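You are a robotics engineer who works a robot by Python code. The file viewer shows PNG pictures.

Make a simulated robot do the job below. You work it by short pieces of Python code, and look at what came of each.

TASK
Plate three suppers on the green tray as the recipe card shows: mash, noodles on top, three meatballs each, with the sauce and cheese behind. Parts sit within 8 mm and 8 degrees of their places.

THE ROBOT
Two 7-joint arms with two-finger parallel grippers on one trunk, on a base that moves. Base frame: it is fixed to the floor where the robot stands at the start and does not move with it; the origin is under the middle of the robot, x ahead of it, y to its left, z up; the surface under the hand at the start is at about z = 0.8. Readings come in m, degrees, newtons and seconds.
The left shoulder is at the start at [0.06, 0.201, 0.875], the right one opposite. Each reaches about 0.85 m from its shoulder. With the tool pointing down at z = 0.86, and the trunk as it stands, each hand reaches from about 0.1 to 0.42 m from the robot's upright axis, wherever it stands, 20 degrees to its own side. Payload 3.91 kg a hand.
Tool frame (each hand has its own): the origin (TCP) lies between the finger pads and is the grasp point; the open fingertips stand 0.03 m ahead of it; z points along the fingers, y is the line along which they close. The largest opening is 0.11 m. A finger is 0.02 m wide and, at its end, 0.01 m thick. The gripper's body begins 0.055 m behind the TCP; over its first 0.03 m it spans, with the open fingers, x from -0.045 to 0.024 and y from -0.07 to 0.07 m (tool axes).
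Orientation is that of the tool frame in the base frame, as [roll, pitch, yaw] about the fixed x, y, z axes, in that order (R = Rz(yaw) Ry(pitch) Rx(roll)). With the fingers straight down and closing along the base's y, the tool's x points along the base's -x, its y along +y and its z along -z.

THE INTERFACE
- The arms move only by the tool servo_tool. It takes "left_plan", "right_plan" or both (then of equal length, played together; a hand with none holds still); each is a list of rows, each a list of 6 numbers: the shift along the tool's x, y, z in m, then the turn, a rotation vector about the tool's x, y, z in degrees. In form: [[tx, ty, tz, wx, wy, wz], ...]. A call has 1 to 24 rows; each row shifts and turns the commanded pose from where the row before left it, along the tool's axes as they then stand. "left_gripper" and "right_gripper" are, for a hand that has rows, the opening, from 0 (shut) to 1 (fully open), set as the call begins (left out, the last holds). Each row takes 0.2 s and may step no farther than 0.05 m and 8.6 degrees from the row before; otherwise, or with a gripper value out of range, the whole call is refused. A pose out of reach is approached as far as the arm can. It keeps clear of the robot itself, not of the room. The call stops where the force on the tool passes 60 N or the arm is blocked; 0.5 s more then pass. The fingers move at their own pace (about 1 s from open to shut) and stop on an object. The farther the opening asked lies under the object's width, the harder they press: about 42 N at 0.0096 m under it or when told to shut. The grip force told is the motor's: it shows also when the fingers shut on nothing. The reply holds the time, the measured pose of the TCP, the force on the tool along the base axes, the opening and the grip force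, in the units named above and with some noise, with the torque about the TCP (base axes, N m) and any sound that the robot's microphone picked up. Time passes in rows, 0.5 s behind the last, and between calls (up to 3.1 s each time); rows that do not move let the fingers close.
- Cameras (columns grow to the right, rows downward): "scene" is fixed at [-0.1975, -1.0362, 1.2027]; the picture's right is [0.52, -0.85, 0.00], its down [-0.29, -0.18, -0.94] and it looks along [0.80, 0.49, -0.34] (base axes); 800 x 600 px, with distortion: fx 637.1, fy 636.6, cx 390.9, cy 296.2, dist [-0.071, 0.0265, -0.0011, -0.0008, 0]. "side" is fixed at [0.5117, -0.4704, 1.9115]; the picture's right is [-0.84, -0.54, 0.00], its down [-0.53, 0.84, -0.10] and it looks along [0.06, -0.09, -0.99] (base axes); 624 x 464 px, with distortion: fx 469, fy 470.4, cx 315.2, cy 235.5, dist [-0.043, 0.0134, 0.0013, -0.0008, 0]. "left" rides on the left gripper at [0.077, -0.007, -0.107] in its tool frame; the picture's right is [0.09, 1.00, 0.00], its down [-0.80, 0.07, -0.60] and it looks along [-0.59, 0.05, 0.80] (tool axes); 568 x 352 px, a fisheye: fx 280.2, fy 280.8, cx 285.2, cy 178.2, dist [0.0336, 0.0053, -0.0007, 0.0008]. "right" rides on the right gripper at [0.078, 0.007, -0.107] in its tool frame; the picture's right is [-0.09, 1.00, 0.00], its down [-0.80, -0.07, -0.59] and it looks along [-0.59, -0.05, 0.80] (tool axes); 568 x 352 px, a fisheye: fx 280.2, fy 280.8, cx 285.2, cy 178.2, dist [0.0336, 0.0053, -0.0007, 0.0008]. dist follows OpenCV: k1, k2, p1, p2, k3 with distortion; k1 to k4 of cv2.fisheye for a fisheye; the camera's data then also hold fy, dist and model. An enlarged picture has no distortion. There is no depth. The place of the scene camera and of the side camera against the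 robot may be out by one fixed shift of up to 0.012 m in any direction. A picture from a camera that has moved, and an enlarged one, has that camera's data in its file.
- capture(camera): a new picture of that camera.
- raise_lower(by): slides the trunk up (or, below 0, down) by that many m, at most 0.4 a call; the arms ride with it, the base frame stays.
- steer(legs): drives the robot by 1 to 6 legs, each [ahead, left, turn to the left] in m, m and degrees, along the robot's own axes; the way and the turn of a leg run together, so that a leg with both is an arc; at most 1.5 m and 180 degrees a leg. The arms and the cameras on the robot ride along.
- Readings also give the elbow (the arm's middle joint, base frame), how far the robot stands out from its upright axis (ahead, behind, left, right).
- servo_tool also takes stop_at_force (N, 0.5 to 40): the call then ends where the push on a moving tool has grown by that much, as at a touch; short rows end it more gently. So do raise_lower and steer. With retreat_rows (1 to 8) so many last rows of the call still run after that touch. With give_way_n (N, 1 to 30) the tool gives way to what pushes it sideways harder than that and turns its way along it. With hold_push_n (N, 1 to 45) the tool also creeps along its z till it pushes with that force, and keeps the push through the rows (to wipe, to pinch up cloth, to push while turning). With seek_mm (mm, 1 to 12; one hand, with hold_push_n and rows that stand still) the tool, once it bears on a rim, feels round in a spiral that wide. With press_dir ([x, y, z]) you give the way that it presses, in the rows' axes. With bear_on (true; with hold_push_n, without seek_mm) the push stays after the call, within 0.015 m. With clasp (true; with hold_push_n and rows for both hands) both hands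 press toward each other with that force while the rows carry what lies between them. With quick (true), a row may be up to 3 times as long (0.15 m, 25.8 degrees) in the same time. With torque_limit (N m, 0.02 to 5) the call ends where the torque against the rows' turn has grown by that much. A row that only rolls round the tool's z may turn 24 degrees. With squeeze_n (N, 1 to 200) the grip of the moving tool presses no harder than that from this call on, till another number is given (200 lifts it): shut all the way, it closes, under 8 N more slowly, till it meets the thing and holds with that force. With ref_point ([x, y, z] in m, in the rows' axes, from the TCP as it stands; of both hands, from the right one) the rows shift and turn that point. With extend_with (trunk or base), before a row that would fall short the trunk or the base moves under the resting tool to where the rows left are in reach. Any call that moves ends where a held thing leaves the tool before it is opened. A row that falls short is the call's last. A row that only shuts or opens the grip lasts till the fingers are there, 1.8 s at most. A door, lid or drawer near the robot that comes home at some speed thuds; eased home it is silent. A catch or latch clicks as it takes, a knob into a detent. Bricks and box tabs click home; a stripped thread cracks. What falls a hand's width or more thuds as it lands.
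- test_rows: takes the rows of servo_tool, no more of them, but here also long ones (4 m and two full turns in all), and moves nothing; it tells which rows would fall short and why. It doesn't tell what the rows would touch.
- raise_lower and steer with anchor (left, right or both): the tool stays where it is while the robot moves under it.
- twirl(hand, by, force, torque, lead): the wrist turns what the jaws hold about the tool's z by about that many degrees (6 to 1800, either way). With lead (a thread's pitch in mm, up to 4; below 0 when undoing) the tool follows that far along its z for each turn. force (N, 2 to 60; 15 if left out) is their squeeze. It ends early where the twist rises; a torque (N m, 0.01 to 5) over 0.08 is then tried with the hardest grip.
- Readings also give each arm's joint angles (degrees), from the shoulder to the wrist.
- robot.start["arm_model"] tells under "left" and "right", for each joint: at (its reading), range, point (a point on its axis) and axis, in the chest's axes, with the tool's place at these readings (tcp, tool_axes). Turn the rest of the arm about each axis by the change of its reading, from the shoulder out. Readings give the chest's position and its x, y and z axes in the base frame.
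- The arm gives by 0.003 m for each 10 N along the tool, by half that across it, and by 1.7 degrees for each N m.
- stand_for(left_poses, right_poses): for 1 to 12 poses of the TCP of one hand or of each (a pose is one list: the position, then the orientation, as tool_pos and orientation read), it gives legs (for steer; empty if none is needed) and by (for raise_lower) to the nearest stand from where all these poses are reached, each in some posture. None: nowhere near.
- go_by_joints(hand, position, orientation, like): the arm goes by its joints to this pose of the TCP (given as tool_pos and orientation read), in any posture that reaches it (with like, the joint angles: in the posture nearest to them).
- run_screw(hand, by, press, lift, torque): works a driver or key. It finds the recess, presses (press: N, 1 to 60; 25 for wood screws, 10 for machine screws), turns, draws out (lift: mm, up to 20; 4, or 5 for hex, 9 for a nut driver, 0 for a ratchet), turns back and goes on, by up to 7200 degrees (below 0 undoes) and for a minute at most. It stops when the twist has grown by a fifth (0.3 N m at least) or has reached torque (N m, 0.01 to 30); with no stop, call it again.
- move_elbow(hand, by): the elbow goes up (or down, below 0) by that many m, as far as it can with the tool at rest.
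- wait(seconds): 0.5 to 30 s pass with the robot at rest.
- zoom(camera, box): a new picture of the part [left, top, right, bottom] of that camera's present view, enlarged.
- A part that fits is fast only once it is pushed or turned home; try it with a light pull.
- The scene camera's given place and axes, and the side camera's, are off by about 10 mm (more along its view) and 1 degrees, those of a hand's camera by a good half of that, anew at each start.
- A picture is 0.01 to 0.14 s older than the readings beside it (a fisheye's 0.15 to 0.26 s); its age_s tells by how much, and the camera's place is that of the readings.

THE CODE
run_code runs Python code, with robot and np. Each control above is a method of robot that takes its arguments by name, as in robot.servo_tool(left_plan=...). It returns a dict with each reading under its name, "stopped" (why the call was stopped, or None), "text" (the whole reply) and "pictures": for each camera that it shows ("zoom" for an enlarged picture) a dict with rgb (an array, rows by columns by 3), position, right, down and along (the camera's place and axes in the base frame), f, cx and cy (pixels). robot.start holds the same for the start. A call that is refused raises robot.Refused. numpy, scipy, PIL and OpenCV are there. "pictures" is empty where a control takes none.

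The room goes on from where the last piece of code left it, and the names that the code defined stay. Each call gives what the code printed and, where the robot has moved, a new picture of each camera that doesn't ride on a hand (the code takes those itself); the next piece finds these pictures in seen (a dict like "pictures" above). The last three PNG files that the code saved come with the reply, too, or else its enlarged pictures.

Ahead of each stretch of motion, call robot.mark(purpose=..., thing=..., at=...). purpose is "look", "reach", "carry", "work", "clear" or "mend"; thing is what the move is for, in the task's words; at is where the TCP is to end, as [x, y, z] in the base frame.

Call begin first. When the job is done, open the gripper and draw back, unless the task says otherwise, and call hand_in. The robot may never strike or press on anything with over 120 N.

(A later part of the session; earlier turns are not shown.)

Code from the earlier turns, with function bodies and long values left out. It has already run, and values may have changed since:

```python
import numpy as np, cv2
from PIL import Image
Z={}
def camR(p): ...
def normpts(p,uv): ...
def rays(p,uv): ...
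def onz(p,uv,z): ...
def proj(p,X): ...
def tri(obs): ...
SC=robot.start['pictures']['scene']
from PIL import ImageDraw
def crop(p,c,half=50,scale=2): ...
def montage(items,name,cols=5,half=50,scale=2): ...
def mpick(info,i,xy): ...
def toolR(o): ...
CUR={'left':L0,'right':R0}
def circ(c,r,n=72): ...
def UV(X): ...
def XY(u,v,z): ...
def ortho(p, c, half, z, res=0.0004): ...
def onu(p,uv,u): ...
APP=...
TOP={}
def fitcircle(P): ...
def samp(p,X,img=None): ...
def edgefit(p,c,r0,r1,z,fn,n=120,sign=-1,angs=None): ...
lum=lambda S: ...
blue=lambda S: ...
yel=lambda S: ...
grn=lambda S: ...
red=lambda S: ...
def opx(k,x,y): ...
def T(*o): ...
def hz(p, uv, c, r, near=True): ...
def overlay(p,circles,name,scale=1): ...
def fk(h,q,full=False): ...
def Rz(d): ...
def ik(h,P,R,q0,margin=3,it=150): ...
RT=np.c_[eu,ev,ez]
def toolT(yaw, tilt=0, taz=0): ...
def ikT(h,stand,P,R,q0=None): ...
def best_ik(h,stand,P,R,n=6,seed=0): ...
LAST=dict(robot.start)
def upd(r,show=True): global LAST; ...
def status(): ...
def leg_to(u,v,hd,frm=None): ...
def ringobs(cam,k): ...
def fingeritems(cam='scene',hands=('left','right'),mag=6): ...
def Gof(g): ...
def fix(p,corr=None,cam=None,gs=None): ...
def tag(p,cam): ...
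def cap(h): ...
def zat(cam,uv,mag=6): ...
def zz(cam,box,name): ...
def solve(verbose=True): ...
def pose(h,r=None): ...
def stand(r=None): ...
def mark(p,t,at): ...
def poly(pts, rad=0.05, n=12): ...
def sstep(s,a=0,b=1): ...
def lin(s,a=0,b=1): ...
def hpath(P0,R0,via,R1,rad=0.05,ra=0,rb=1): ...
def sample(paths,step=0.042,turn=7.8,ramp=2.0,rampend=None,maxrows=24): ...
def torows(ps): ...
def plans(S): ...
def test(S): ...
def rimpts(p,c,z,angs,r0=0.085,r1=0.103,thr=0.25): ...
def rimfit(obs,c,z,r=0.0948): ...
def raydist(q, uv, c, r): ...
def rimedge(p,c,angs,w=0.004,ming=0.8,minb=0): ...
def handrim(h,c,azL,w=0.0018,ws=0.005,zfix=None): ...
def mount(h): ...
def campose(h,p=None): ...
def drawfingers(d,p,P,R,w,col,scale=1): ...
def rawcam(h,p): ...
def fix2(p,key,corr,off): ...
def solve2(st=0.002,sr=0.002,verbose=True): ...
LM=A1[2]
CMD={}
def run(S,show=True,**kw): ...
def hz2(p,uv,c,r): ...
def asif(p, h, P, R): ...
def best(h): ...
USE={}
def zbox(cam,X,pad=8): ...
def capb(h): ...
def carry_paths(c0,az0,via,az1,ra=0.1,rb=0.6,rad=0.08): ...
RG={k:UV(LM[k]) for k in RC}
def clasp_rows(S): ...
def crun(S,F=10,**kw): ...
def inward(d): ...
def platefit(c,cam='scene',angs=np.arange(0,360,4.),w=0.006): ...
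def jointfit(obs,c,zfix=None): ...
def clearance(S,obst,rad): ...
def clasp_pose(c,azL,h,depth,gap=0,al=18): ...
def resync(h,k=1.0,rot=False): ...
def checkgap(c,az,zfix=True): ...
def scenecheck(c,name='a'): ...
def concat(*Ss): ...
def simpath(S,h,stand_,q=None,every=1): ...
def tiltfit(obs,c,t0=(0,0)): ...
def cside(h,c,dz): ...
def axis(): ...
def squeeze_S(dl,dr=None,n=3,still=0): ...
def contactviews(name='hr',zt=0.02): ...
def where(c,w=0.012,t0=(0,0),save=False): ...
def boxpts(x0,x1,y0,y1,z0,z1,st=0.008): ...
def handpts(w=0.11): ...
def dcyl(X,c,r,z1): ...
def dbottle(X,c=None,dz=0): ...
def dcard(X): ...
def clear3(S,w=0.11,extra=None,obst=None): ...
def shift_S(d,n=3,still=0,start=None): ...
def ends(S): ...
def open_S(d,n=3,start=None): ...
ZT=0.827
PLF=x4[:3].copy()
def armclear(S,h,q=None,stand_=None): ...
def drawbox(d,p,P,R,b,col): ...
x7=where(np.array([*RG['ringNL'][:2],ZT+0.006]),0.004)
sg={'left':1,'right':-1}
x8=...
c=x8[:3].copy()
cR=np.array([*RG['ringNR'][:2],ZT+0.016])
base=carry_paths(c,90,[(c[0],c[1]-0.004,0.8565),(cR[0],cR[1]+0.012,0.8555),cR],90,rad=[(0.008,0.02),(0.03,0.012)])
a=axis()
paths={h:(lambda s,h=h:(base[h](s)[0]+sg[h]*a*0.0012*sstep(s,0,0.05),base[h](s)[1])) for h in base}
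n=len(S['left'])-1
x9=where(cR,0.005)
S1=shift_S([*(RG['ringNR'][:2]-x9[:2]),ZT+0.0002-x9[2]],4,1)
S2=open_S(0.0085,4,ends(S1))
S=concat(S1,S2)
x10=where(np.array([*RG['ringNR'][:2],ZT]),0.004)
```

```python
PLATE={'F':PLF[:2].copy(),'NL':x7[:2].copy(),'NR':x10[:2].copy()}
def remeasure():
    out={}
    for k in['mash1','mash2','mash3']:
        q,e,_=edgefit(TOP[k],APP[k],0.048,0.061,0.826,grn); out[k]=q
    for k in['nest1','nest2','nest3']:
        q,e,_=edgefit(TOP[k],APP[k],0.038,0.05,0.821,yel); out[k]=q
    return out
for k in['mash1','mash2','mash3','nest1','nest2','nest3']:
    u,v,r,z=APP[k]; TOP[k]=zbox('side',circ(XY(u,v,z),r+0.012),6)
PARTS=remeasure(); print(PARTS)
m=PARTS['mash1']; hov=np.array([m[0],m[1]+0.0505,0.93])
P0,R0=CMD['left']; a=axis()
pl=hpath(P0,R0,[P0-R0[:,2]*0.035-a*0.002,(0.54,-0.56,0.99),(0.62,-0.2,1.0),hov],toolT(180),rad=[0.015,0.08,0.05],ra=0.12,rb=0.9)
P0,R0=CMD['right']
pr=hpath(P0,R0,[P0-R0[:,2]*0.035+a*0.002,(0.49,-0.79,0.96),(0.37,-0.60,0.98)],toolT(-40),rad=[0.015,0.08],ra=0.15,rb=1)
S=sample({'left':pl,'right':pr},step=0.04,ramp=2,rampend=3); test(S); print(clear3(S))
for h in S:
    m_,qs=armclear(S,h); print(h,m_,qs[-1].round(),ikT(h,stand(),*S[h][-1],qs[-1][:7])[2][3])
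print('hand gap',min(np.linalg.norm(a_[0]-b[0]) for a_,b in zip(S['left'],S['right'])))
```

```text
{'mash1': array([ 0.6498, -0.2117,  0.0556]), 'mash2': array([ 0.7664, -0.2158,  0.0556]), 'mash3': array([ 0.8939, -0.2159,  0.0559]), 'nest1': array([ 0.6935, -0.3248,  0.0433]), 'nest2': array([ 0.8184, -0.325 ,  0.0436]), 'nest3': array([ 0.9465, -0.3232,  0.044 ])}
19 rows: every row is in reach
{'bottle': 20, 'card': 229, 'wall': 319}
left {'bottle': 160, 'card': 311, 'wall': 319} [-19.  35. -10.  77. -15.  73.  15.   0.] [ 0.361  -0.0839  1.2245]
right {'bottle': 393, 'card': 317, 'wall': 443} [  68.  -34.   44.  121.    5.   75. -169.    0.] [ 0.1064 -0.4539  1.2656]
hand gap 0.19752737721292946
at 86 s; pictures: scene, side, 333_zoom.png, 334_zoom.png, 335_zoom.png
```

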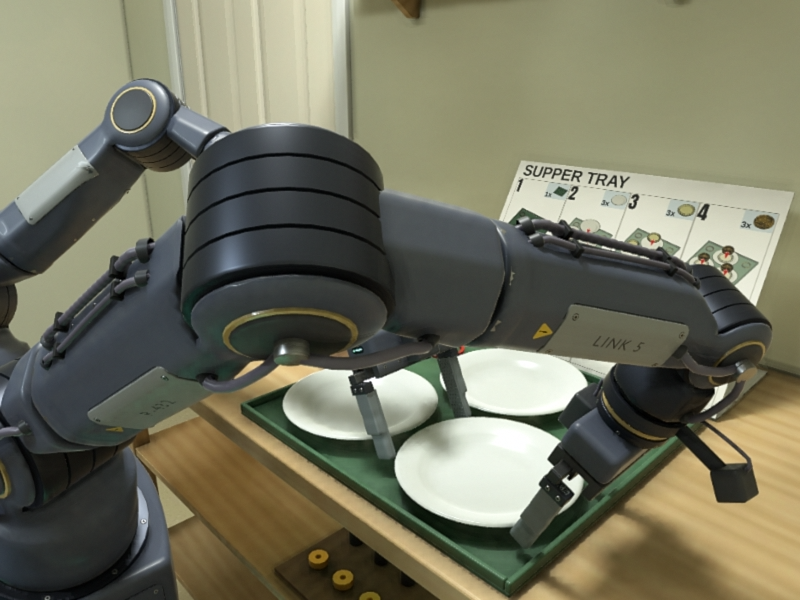

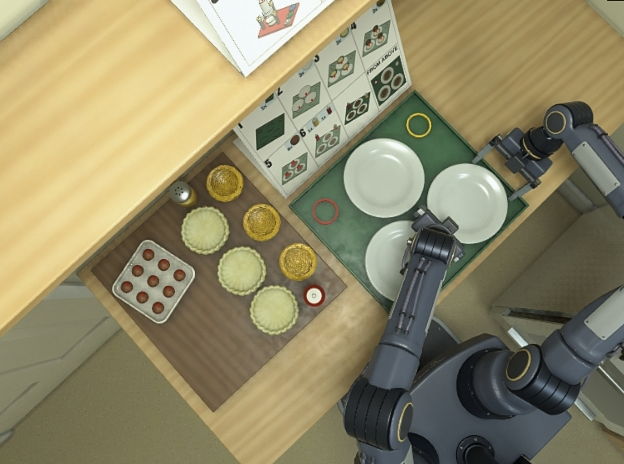

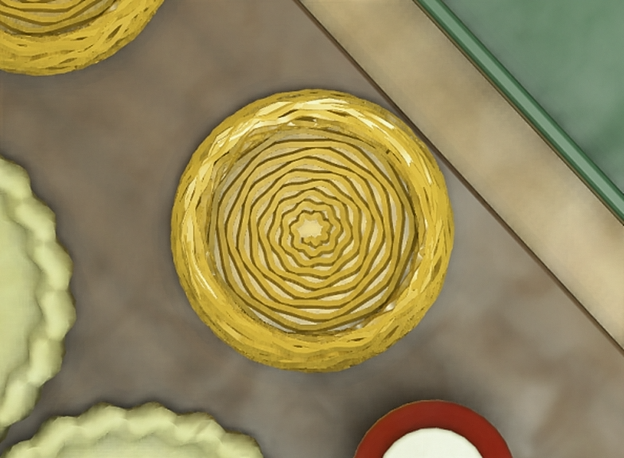

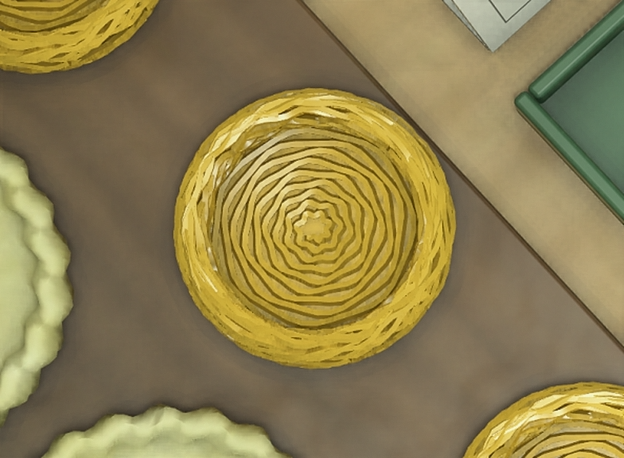

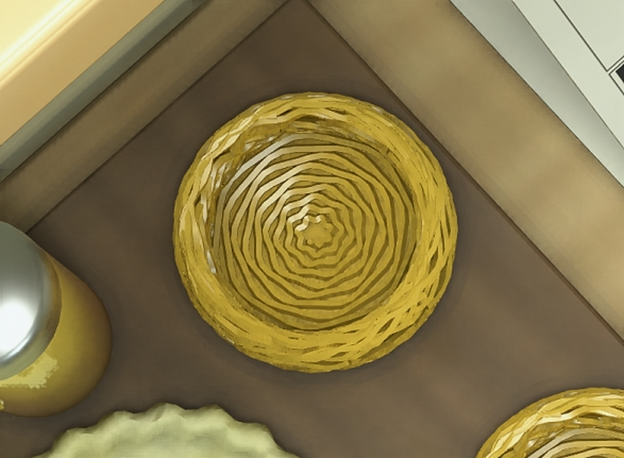

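```python
P0,R0=CMD['left']
pl=hpath(P0,R0,[P0-R0[:,2]*0.035-a*0.002,(0.54,-0.56,1.0),(0.62,-0.18,1.012),hov],toolT(180),rad=[0.015,0.08,0.05],ra=0.12,rb=0.9)
P0,R0=CMD['right']
pr=hpath(P0,R0,[P0-R0[:,2]*0.035+a*0.002,(0.49,-0.79,0.96),(0.38,-0.58,0.98)],toolT(-100),rad=[0.015,0.08],ra=0.15,rb=1)
S=sample({'left':pl,'right':pr},step=0.04,ramp=2,rampend=3); print(clear3(S))
mark('reach','first mash',hov); run(S)
upd(robot.raise_lower(by=0.125,anchor='left'))
print(LAST['stands out'],RT.T@LAST['right_elbow'],RT.T@LAST['left_elbow'])
s0=stand(); mid=(0.085,-0.275,-45,0); legs=[leg_to(*mid[:3]),leg_to(0.13,-0.21,-90,frm=mid)]; print(legs)
q=LAST['left_joint angles']
for st_ in[s0[:3],(0.1,-0.3,-22),mid[:3],(0.1,-0.24,-68),(0.13,-0.21,-90)]:
    q,e,pts=ikT('left',(*st_,s0[3]),*CMD['left'],q); print(st_,q.round(),round(e*1000),pts[3])
```

```text
{'bottle': 31, 'card': 229, 'wall': 319}
t 91.0 stopped None stand [ 0.118  -0.3198 -0.1764  0.9431] [0.029, -0.3405, -15.2]
  left [ 0.6482 -0.1625  0.9304] z [-0.002 -0.005 -1.   ] yaw -179.8 F [ 0.5 -0.6  0.4] M [-0.01 -0.01  0.03] w 0.11 g 0.1 q [-18, 34, -10, 77, -15, 73, 16]
  right [ 0.3797 -0.5793  0.9823] z [-0.001  0.007 -1.   ] yaw -100.0 F [ 0.5 -0.4  0. ] M [-0.01  0.02  0.  ] w 0.1102 g 0.0 q [74, -38, 49, 121, 11, 76, -111]
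   ["left joints allow a turn about the tool's z of: [210.0, -200.0]", "right joints allow a turn about the tool's z of: [340.0, -90.0]"]
    left reading-plan mm [-1.5 -1.3  0.4] deg [-0.3   0.1   0.24]
    right reading-plan mm [-0.3  0.7  2.3] deg [0.41 0.03 0.04]
t 93.3 stopped None stand [ 0.1188 -0.3204 -0.1764  1.0685] [0.029, -0.3405, -15.2]
  left [ 0.6491 -0.1614  0.9288] z [-0.002 -0.005 -1.   ] yaw -179.8 F [ 0.7 -0.4  0.1] M [0.02 0.01 0.01] w 0.11 g 0.0 q [-14, 44, -11, 86, -15, 54, 16]
  right [ 0.3796 -0.579   1.1053] z [-0.001  0.005 -1.   ] yaw -99.8 F [-0.3 -0.1 -0.1] M [ 0.01 -0.01  0.  ] w 0.1102 g 0.1 q [73, -38, 49, 121, 11, 76, -111]
[0.582, 0.287, 0.29, 0.361] [ 0.1177 -0.4259  1.3886] [ 0.4033 -0.0913  1.3173]
[[-0.04992934285631648, 0.02967323177709379, -44.82361046259698], [-0.043952405506511236, 0.06818811551400047, -45.0]]
(np.float64(0.11882341247651983), np.float64(-0.3203964366959077), np.float64(-0.1763895374030154)) [-15.  44. -11.  85. -15.  54.  16.] 0 [ 0.406  -0.0913  1.3169]
(0.1, -0.3, -22) [  0.  30. -19.  98. -13.  48.  14.] 0 [ 0.4246 -0.1041  1.3435]
(0.085, -0.275, -45) [ 19.  17. -29. 107.  -9.  44.   6.] 0 [ 0.4357 -0.1403  1.3611]
(0.1, -0.24, -68) [ 37.   7. -42. 115.   1.  40. -11.] 0 [ 0.4527 -0.1982  1.3742]
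(0.13, -0.21, -90) [ 58.   9. -58. 117.  24.  42. -40.] 0 [ 0.4899 -0.2965  1.3663]
at 93 s; pictures: scene, side
```

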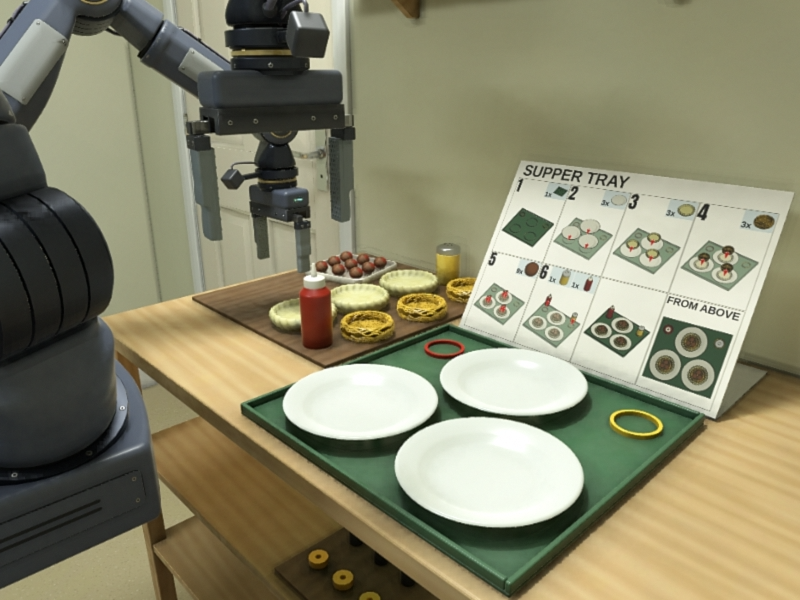

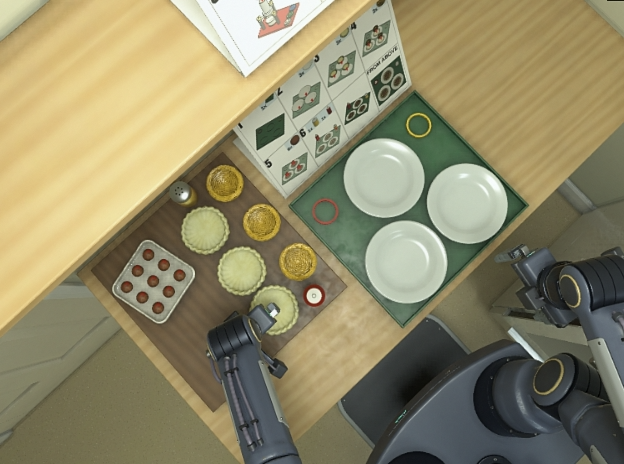

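```python
mark('reach','first mash',hov)
upd(robot.steer(legs=legs,anchor='left'))
print(LAST['stands out'],RT.T@LAST['right_elbow'],RT.T@LAST['left_elbow'])
cap('left'); cap('right')
Image.fromarray(np.vstack([CUR['left']['rgb'],CUR['right']['rgb']])).save('hc.png')
```

```text
t 106.6 stopped None stand [  0.1289  -0.2126 -90.5156   1.0672] [0.0695, -0.2363, -105.5]
  left [ 0.6488 -0.1697  0.9297] z [ 0.  0. -1.] yaw 179.4 F [0.1 0.  1.1] M [-0.01  0.02 -0.02] w 0.11 g 0.1 q [65, 8, -50, 116, 21, 42, -38]
  right [-0.131  -0.4719  1.106 ] z [ 0.005  0.001 -1.   ] yaw 169.8 F [-0.2  0.   0.2] M [ 0.02  0.05 -0.04] w 0.1102 g 0.0 q [74, -38, 49, 121, 11, 76, -111]
[0.333, 0.287, 0.578, 0.36] [ 0.0205 -0.2102  1.3867] [ 0.4818 -0.291   1.3695]
at 107 s; pictures: scene, side, hc.png
```

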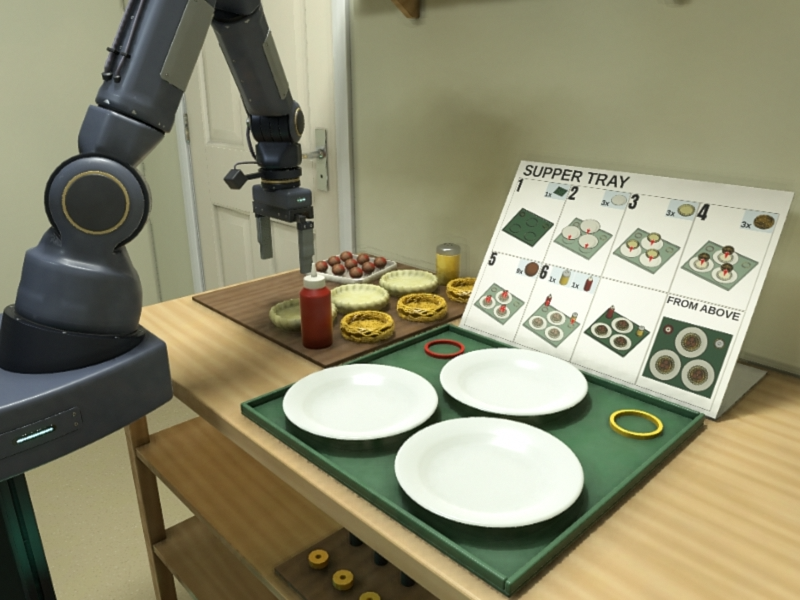

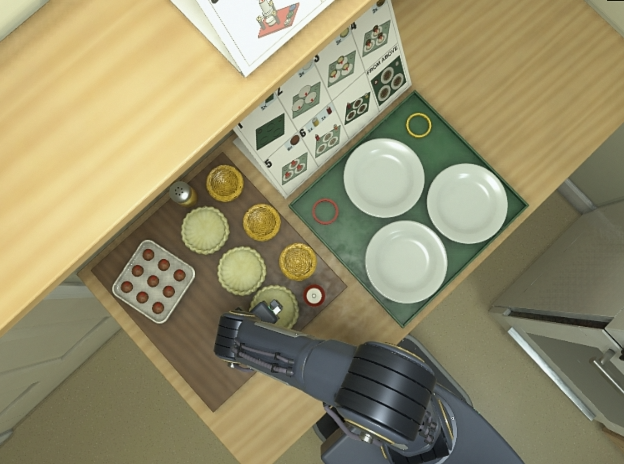

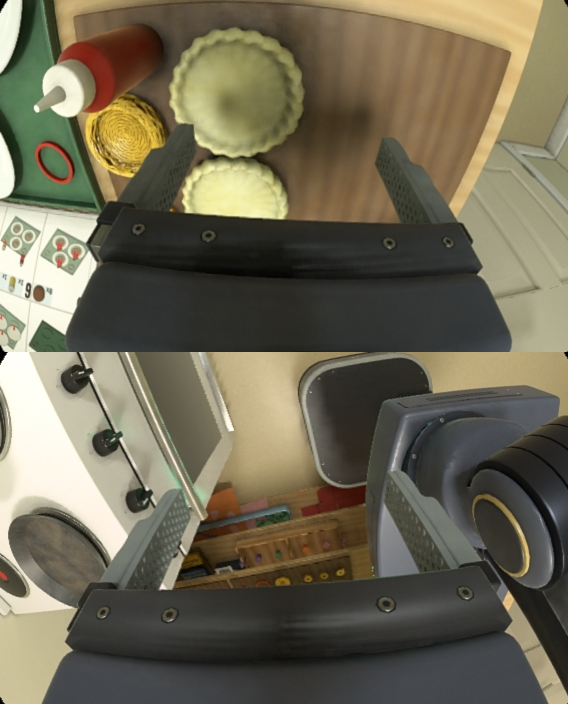

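```python
H='left'
resync(H,1.0,rot=True); print(CMD[H][0],pose(H)[0],campose(H)[0])
capb(H)
items=[]
for k in('tip','boardNL','boardNR'):
    p=asif(zat(H,proj(fix(CUR[H]),LM[k])[0],6),H,*USE[H]); items.append((k,p,proj(fix(p),LM[k])[0]))
P,R=USE[H]; FI=[]
for sy in(1,-1):
    for sx in(1,-1):
        X=RT@(P+R@[sx*0.0096,sy*0.0558,0.03]); p=zat('scene',proj(fix(SC),X)[0],6); items.append((f'y{sy} x{sx}',p,proj(fix(p),X)[0])); FI.append((sx,sy))
info7=montage(items,'m8.png',cols=4,half=35,scale=4)
pm=zbox(H,circ(XY(*PARTS['mash1'][:2],0.826),0.065),4)
q,e,_=edgefit(pm,PARTS['mash1'],0.046,0.066,0.826,grn); print('mash1',q,(q-PARTS['mash1'])*1000,e.std())
overlay(pm,[(*PARTS['mash1'][:2],0.832,0.051,'red'),(*PARTS['mash1'][:2],0.8235,0.044,'blue')],'a.png',2)
RED=np.array([*edgefit(TOP['red'],APP['red'],0.027,0.034,0.811,red)[0][:2],0.811]); YEL=np.array([*edgefit(TOP['yellow'],APP['yellow'],0.027,0.034,0.811,red)[0][:2],0.811]); print(RED,YEL)
USE.clear()
```

```text
[ 0.649  -0.1705  0.93  ] [ 0.6488 -0.1697  0.9297] [ 0.6492 -0.1714  0.9302]
mash1 [ 0.6499 -0.2125  0.0566] [ 0.1309 -0.8215  1.0529] 0.0019476987240504352
[ 0.7373 -0.452   0.811 ] [ 0.7376 -0.7615  0.811 ]
at 107 s; pictures: m8.png, a.png
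```

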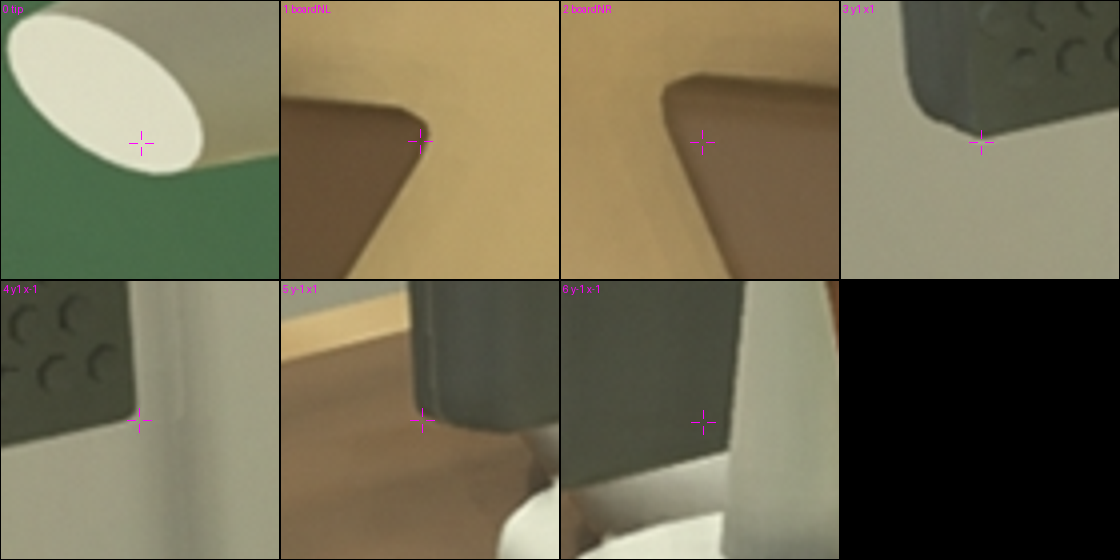

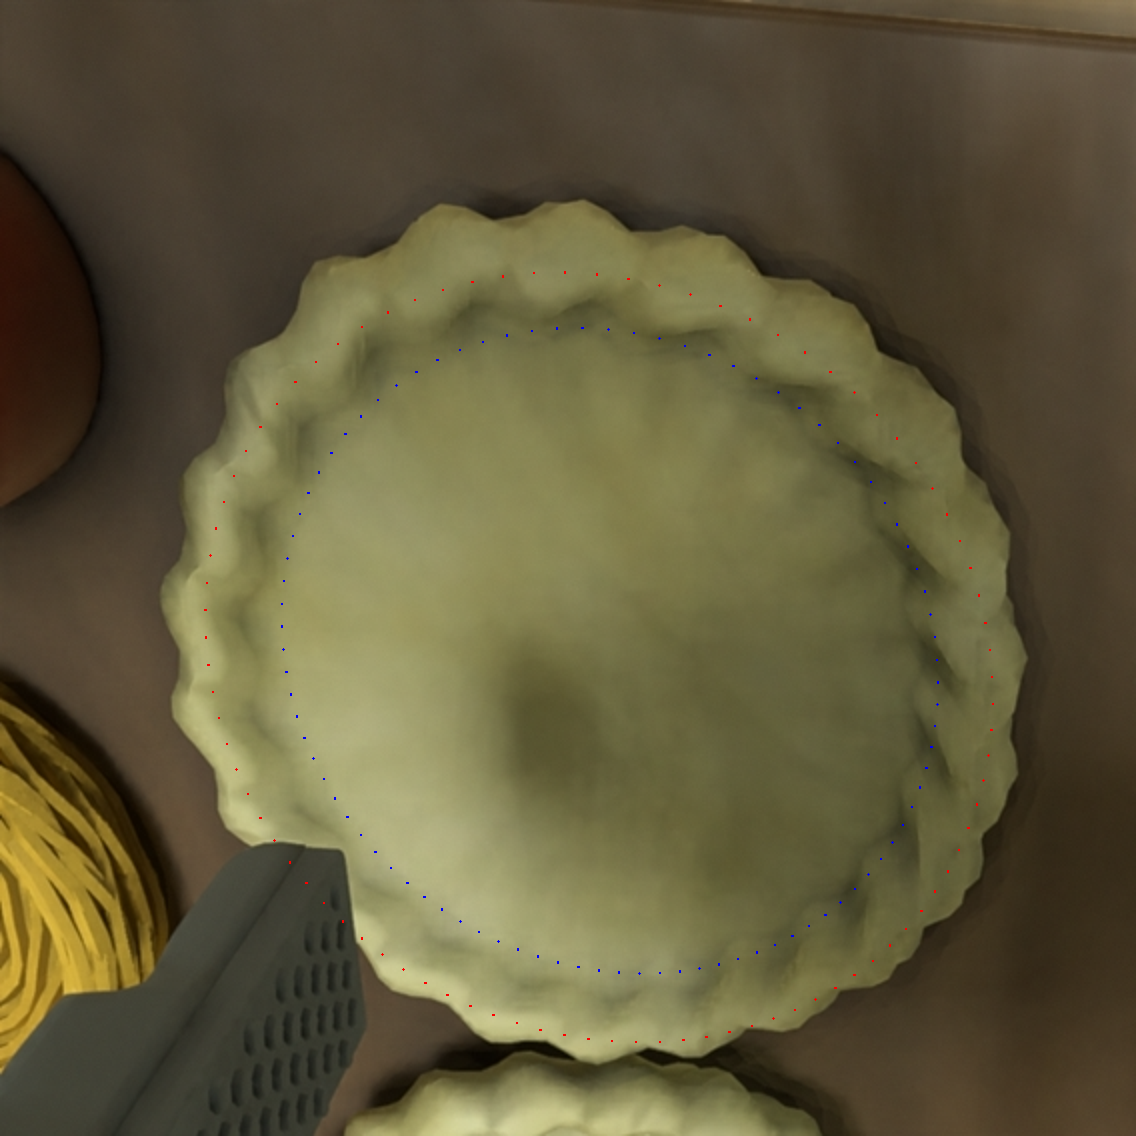

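```python
def go(via,R1=None,rad=0.04,step=0.04,ramp=2,rampend=3,ra=0,rb=1,still=0,check=True,w=0.11,extra=None,obst=None,turn=7.8,**kw):
    P0,R0=CMD[H]; S=sample({H:hpath(P0,R0,via,R0 if R1 is None else R1,rad=rad,ra=ra,rb=rb)},step=step,ramp=ramp,rampend=rampend,turn=turn)
    S[H]+=[S[H][-1]]*still
    if check:
        cl=clear3(S,w,extra,obst); print('rows',len(S[H])-1,cl); assert min(cl.values())>=5,cl
    return run(S,**kw)
def grip(opening,rows=1,**kw):
    return run({H:[CMD[H]]*(rows+1)},**{H+'_gripper':opening},**kw)
def status():
    r=LAST; P,R=pose(H)
    print('t',r['clock'],'stopped',r['stopped'],'zc',round(r['chest position'][2],3),P.round(4),'z',R[:,2].round(3),'yaw',round(np.degrees(np.arctan2(R[1,0],R[0,0])),1),'F',(RT.T@r[H+'_ft_force']).round(1),'M',(RT.T@r[H+'_torque']).round(2),'w',r[H+'_width'],'g',r[H+'_finger_force'],'q',np.round(r[H+'_joint angles']).astype(int).tolist())
    ex=[l for l in r['text'].split('\n') if not any(l.startswith(k) for k in('clock','left_','right_','trunk travel','robot x','stands out','chest','left joints','right joints'))]
    if ex: print('  ',ex)
RW=0.0505; ZM=0.8555
m=PARTS['mash1']; G=np.array([m[0],m[1]+RW,ZM])
mark('reach','first mash',G)
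go([G+[0,0,0.03],G],toolT(180),rad=0.02,step=0.016,ramp=1,rampend=3,rb=0.6,still=2,left_gripper=0.28)
def handview(name='a',X=None,mag=3):
    capb(H); X=RT@(CMD[H][0]+CMD[H][1]@[0,0,0.027]) if X is None else X
    p=asif(zat(H,proj(fix(CUR[H]),X)[0],mag),H,*USE[H]); USE.clear(); Image.fromarray(p['rgb']).save(name+'.png'); return p
p=handview()
```

```text
rows 10 {'bottle': 45, 'card': 237, 'wall': 319}
t 108.7 stopped None zc 1.069 [ 0.6505 -0.1566  0.862 ] z [ 0.002  0.014 -1.   ] yaw 179.9 F [-0.2  2.  17.4] M [0.44 0.   0.03] w 0.0307 g 1.1 q [76, 21, -41, 117, 40, 34, -54]
    left reading-plan mm [0.7 4.6 6.5] deg [ 0.8  -0.1  -0.06]
at 109 s; pictures: scene, side, a.png
```

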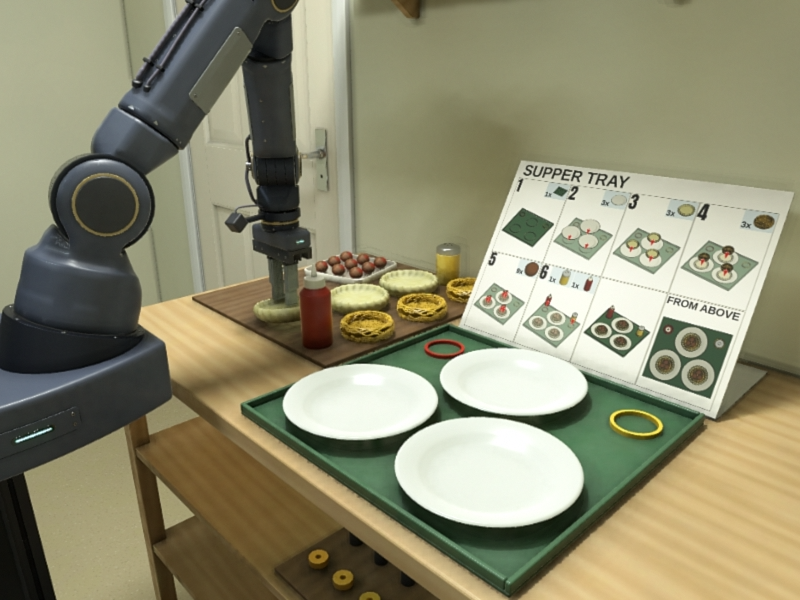

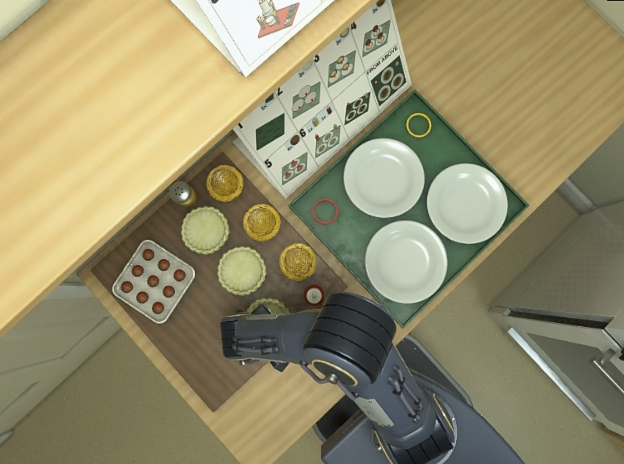

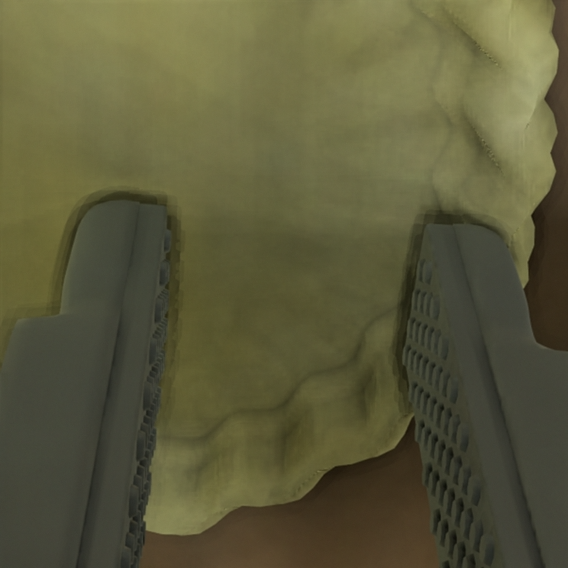

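```python
print(LAST['text'])
p=zz('scene',[240,265,340,340],'b')
cap('left'); Image.fromarray(CUR['left']['rgb']).resize((1136,704),Image.LANCZOS).save('hc.png')
print([ (p_[0]*1000).round(1).tolist() for p_ in S[H]][:3])
```

```text
clock: 108.7
left_tool_pos: [0.5881, -0.319, 0.862]
left_orientation: [179.2, 0.1, 165.0]
left_ft_force: [0.3, 2.0, 17.4]
left_mean force: [0.15, 2.29, 16.96]
left_torque: [0.43, -0.11, 0.03]
left_width: 0.0307
left_finger_force: 1.1
left_joint angles: [76.2, 21.0, -41.4, 117.1, 40.1, 33.6, -54.2]
left_elbow: [0.4492, -0.4338, 1.3257]
right_tool_pos: [-0.2491, -0.4202, 1.1056]
right_orientation: [179.9, 0.3, 154.9]
right_ft_force: [0.2, 0.3, -0.3]
right_mean force: [0.28, 0.25, 0.49]
right_torque: [0.02, -0.02, 0.02]
right_width: 0.1102
right_finger_force: 0.1
right_joint angles: [73.5, -37.8, 49.0, 121.0, 10.7, 76.1, -110.9]
right_elbow: [-0.0344, -0.2084, 1.3867]
left joints allow a turn about the tool's z of: [150.0, -250.0]
trunk travel left (down, up): [-0.512, 0.078]
robot x, y, heading: [0.0694, -0.2363, -105.4]
stands out: [0.333, 0.287, 0.576, 0.361]
chest position: [0.0679, -0.2377, 1.0685]
chest axes: [[-0.2662, -0.9639, -0.0001], [0.9639, -0.2662, 0.0], [-0.0001, -0.0001, 1.0]]
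[[525.5, -608.7, 849.1], [525.5, -604.1, 857.8], [525.8, -593.4, 879.3]]
at 109 s; pictures: b.png, hc.png
```

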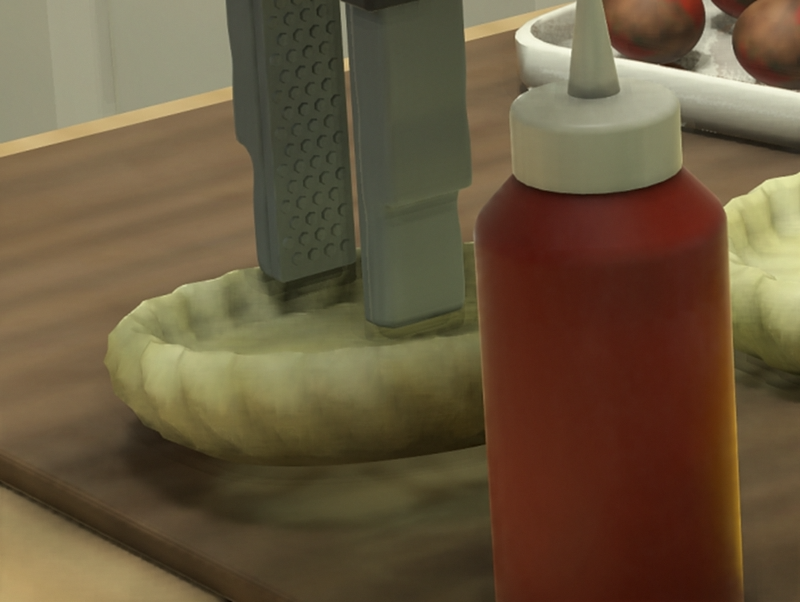

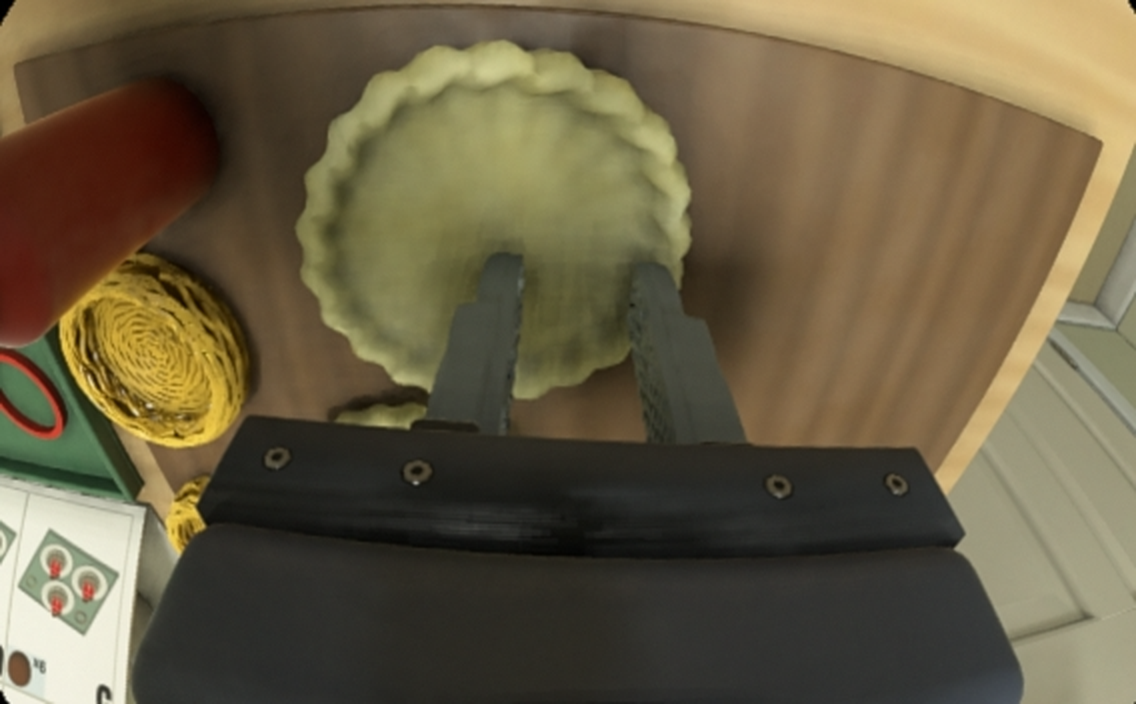

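```python
p=CUR['left']
print(campose('left')[0])
pm=zbox(H,circ(XY(0.65,-0.19,0.826),0.07),4)
c=UV(onz(fix(p),[(247.5,110)],0.828))[0]; print(c)
q,e,_=edgefit(pm,c,0.044,0.068,0.828,grn,angs=np.r_[np.arange(60,330,3)]); print(q,e.std())
print(UV(onz(fix(p),[(550.5,71),(8,31.5)],0.807)),UV(LM['boardNL']),UV(LM['boardNR']))
pb=Z['b']; overlay(pb,[(q[0],q[1],0.826,0.0556,'red'),(*PARTS['mash1'][:2],0.826,0.0556,'blue')],'b.png')
```

```text
[ 0.6509 -0.1591  0.8619]
[ 0.6327 -0.1833  0.828 ]
[ 0.6437 -0.1827  0.0601] 0.006449838093352597
[[ 0.5752  0.0466  0.807 ]
 [ 0.5748 -0.3683  0.807 ]] [0.575  0.0473 0.8068] [ 0.5748 -0.3695  0.8071]
at 109 s; pictures: b.png
```

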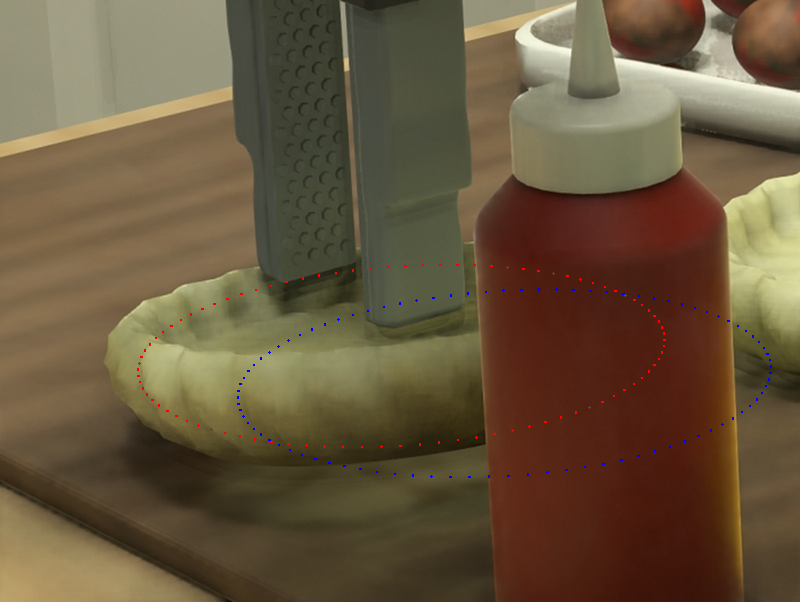

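```python
mark('mend','first mash',CMD[H][0]+[0,0,0.025])
go([CMD[H][0]+[0,0,0.012],CMD[H][0]+[-0.008,0.015,0.03]],rad=0.01,step=0.012,ramp=1,rampend=1,w=0.03)
def mashfit(c,z,cam=H,angs=np.arange(0,360,3.),r0=0.047,r1=0.064,fn=grn,sign=-1,show='a'):
    if cam==H: capb(H)
    p=zbox(cam,circ(XY(c[0],c[1],z),0.068),4); USE.clear()
    for it in range(2):
        q,e,uv=edgefit(p,c,r0,r1,z,fn,angs=angs,sign=sign); c=q[:2]
    print(cam,'mash',q.round(4),'inl',(np.abs(e)<0.002).sum(),'/',len(e))
    im=Image.fromarray(p['rgb']); d=ImageDraw.Draw(im)
    for (u,v),k in zip(uv,e): d.ellipse([u-1.5,v-1.5,u+1.5,v+1.5],fill='red' if abs(k)<0.002 else 'blue')
    if show: im.save(show+'.png')
    return q
q=mashfit((0.635,-0.182),0.826,r0=0.043,r1=0.068)
q2=mashfit(q[:2],0.826,'side',show='b')
```

```text
rows 5 {'bottle': 48, 'card': 238, 'wall': 319}
t 110.4 stopped None zc 1.067 [ 0.6417 -0.1463  0.8859] z [ 0.    -0.002 -1.   ] yaw -180.0 F [-0.7  0.6 -0.2] M [-0.03 -0.01 -0.01] w 0.0307 g 0.0 q [77, 17, -44, 118, 36, 37, -54]
    left reading-plan mm [-0.  -0.1  0.4] deg [-0.1  -0.    0.04]
left mash [ 0.639  -0.1835  0.0569] inl 107 / 120
side mash [ 0.6353 -0.1807  0.0582] inl 65 / 120
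at 110 s; pictures: scene, side, a.png, b.png
```

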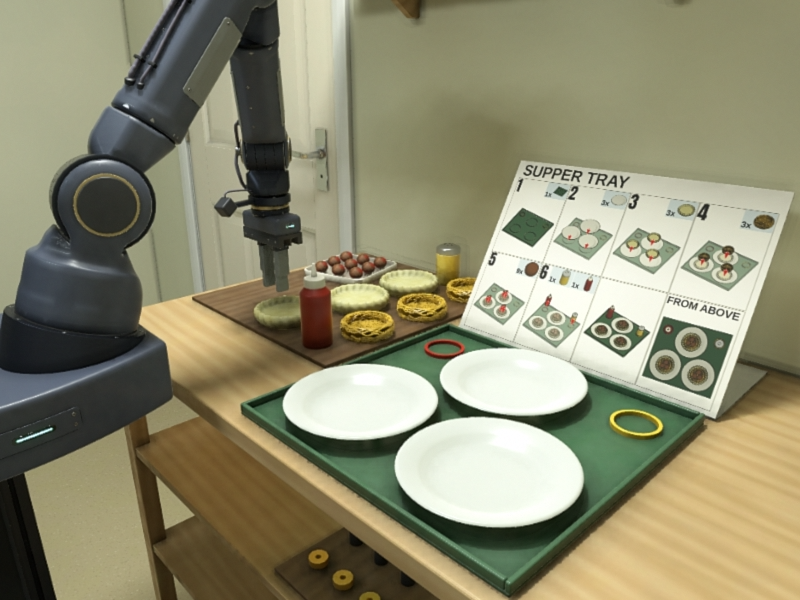

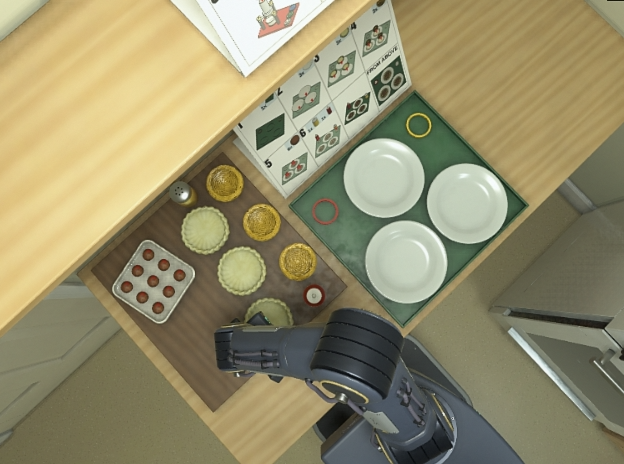

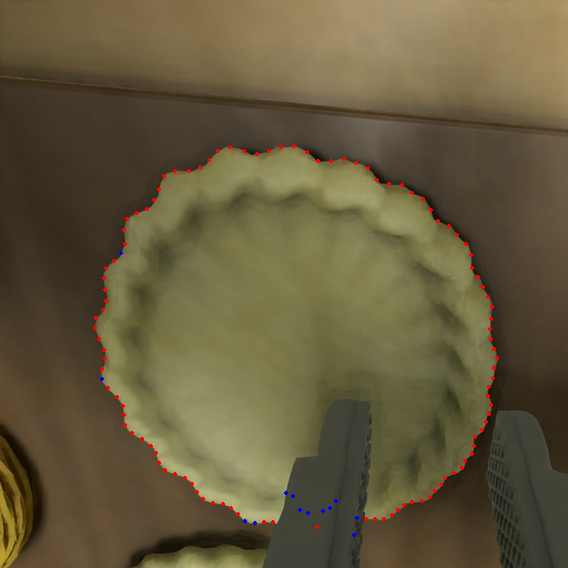

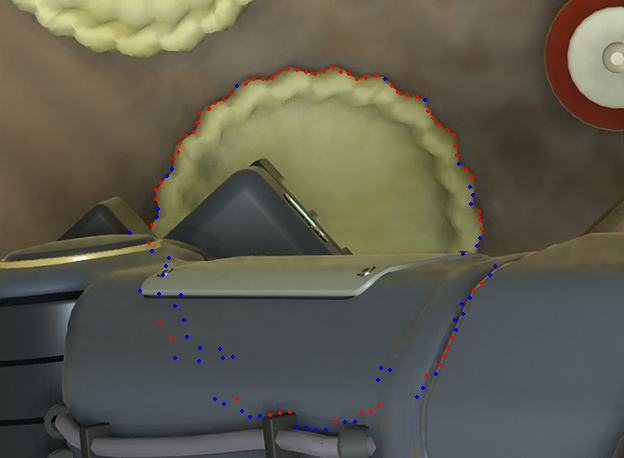

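```python
M1=np.array([0.6375,-0.1828]); G=np.array([M1[0],M1[1]+RW,0.852])
mark('mend','first mash',G)
go([G+[0,0,0.02],G],rad=0.008,step=0.005,ramp=1,rampend=1,w=0.03,stop_at_force=3)
p=handview(); p=zz('scene',[240,265,340,340],'b')
```

```text
rows 10 {'bottle': 72, 'card': 263, 'wall': 327}
t 113.1 stopped stopped in row 10 (left hand): the force on the tool changed by as much as was asked; the commanded pose now lies on the row's line, as far along as the tool got zc 1.067 [ 0.6377 -0.1312  0.8547] z [ 0.    -0.002 -1.   ] yaw -180.0 F [0.7 0.4 0.4] M [ 0.03 -0.02  0.01] w 0.0307 g 0.0 q [84, 22, -39, 117, 45, 34, -64]
   ["stopped in row 10 (left hand): the force on the tool changed by as much as was asked; the commanded pose now lies on the row's line, as far along as the tool got"]
    left reading-plan mm [0.2 1.1 2.7] deg [-0.1  -0.    0.04]
at 113 s; pictures: scene, side, a.png, b.png
```

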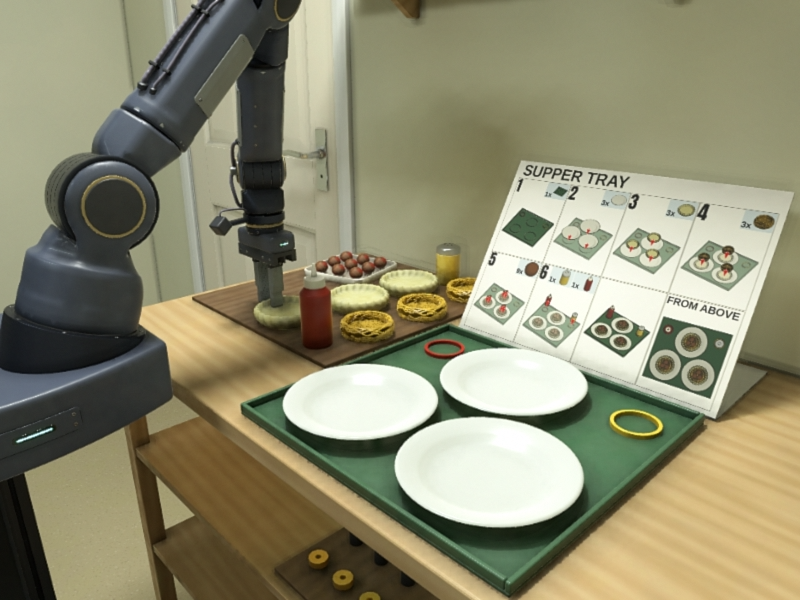

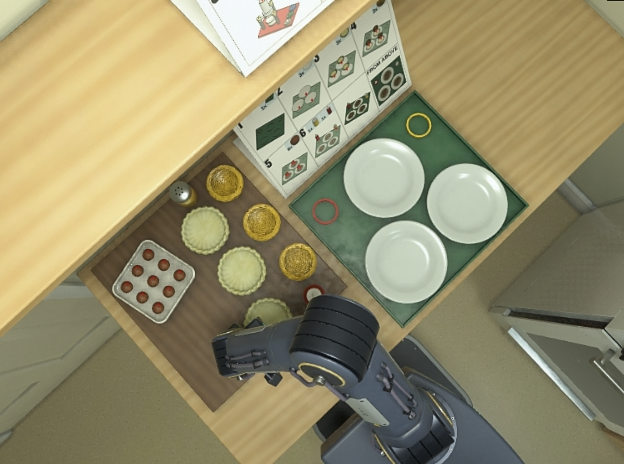

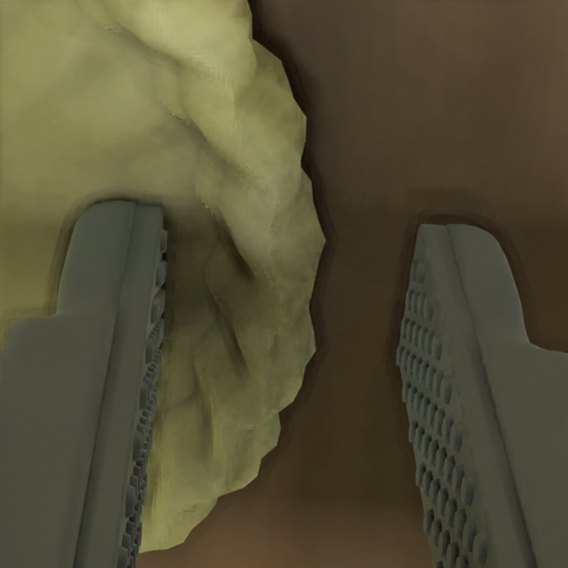

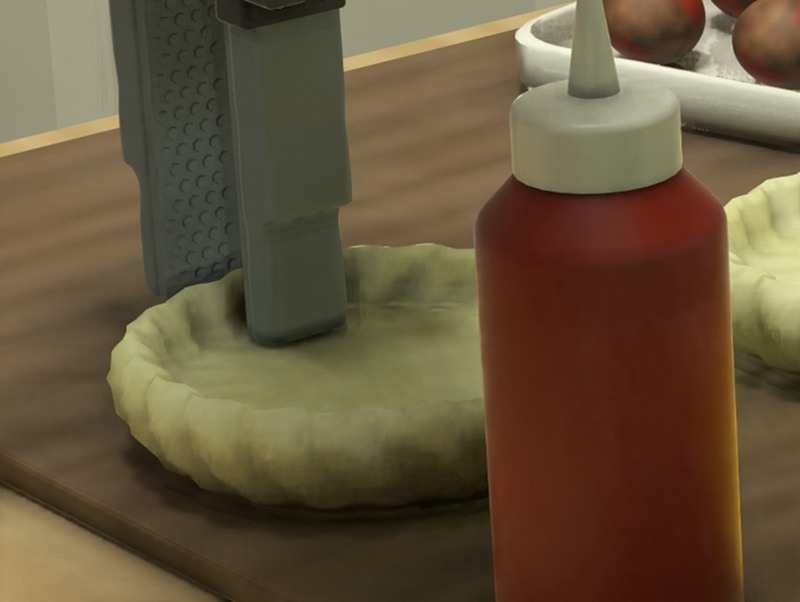

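```python
CMD[H]=(np.array([CMD[H][0][0],CMD[H][0][1],0.8545]),CMD[H][1])
P1=CMD[H][0]+[0,-0.0015,0.0007]
mark('mend','first mash',P1)
run({H:[CMD[H]]+[(P1,CMD[H][1])]*7},left_gripper=0.0,squeeze_n=25)
p=handview()
mark('carry','first mash',P1+[0,0,0.03])
go([P1+[0,0,0.03]],step=0.012,ramp=2,rampend=1,w=0.01,still=2)
p=zz('scene',[235,250,335,330],'b')
```

```text
t 114.5 stopped None zc 1.067 [ 0.6369 -0.1323  0.8548] z [-0.003 -0.002 -1.   ] yaw 179.9 F [ 0.  -1.6  1.9] M [-0.03 -0.04  0.  ] w 0.0094 g 24.6 q [83, 22, -39, 117, 44, 34, -63]
    left reading-plan mm [-0.6  1.5 -0.4] deg [-0.1   0.2  -0.06]
rows 7 {'bottle': 74, 'card': 265, 'wall': 331}
t 116.0 stopped None zc 1.067 [ 0.6385 -0.1339  0.8852] z [-0.002  0.003 -1.   ] yaw 179.9 F [ 1.   0.5 -2. ] M [ 0.07  0.01 -0.02] w 0.0093 g 24.5 q [79, 17, -44, 117, 37, 38, -57]
    left reading-plan mm [ 1.  -0.1 -0. ] deg [ 0.2   0.1  -0.06]
at 116 s; pictures: scene, side, a.png, b.png
```

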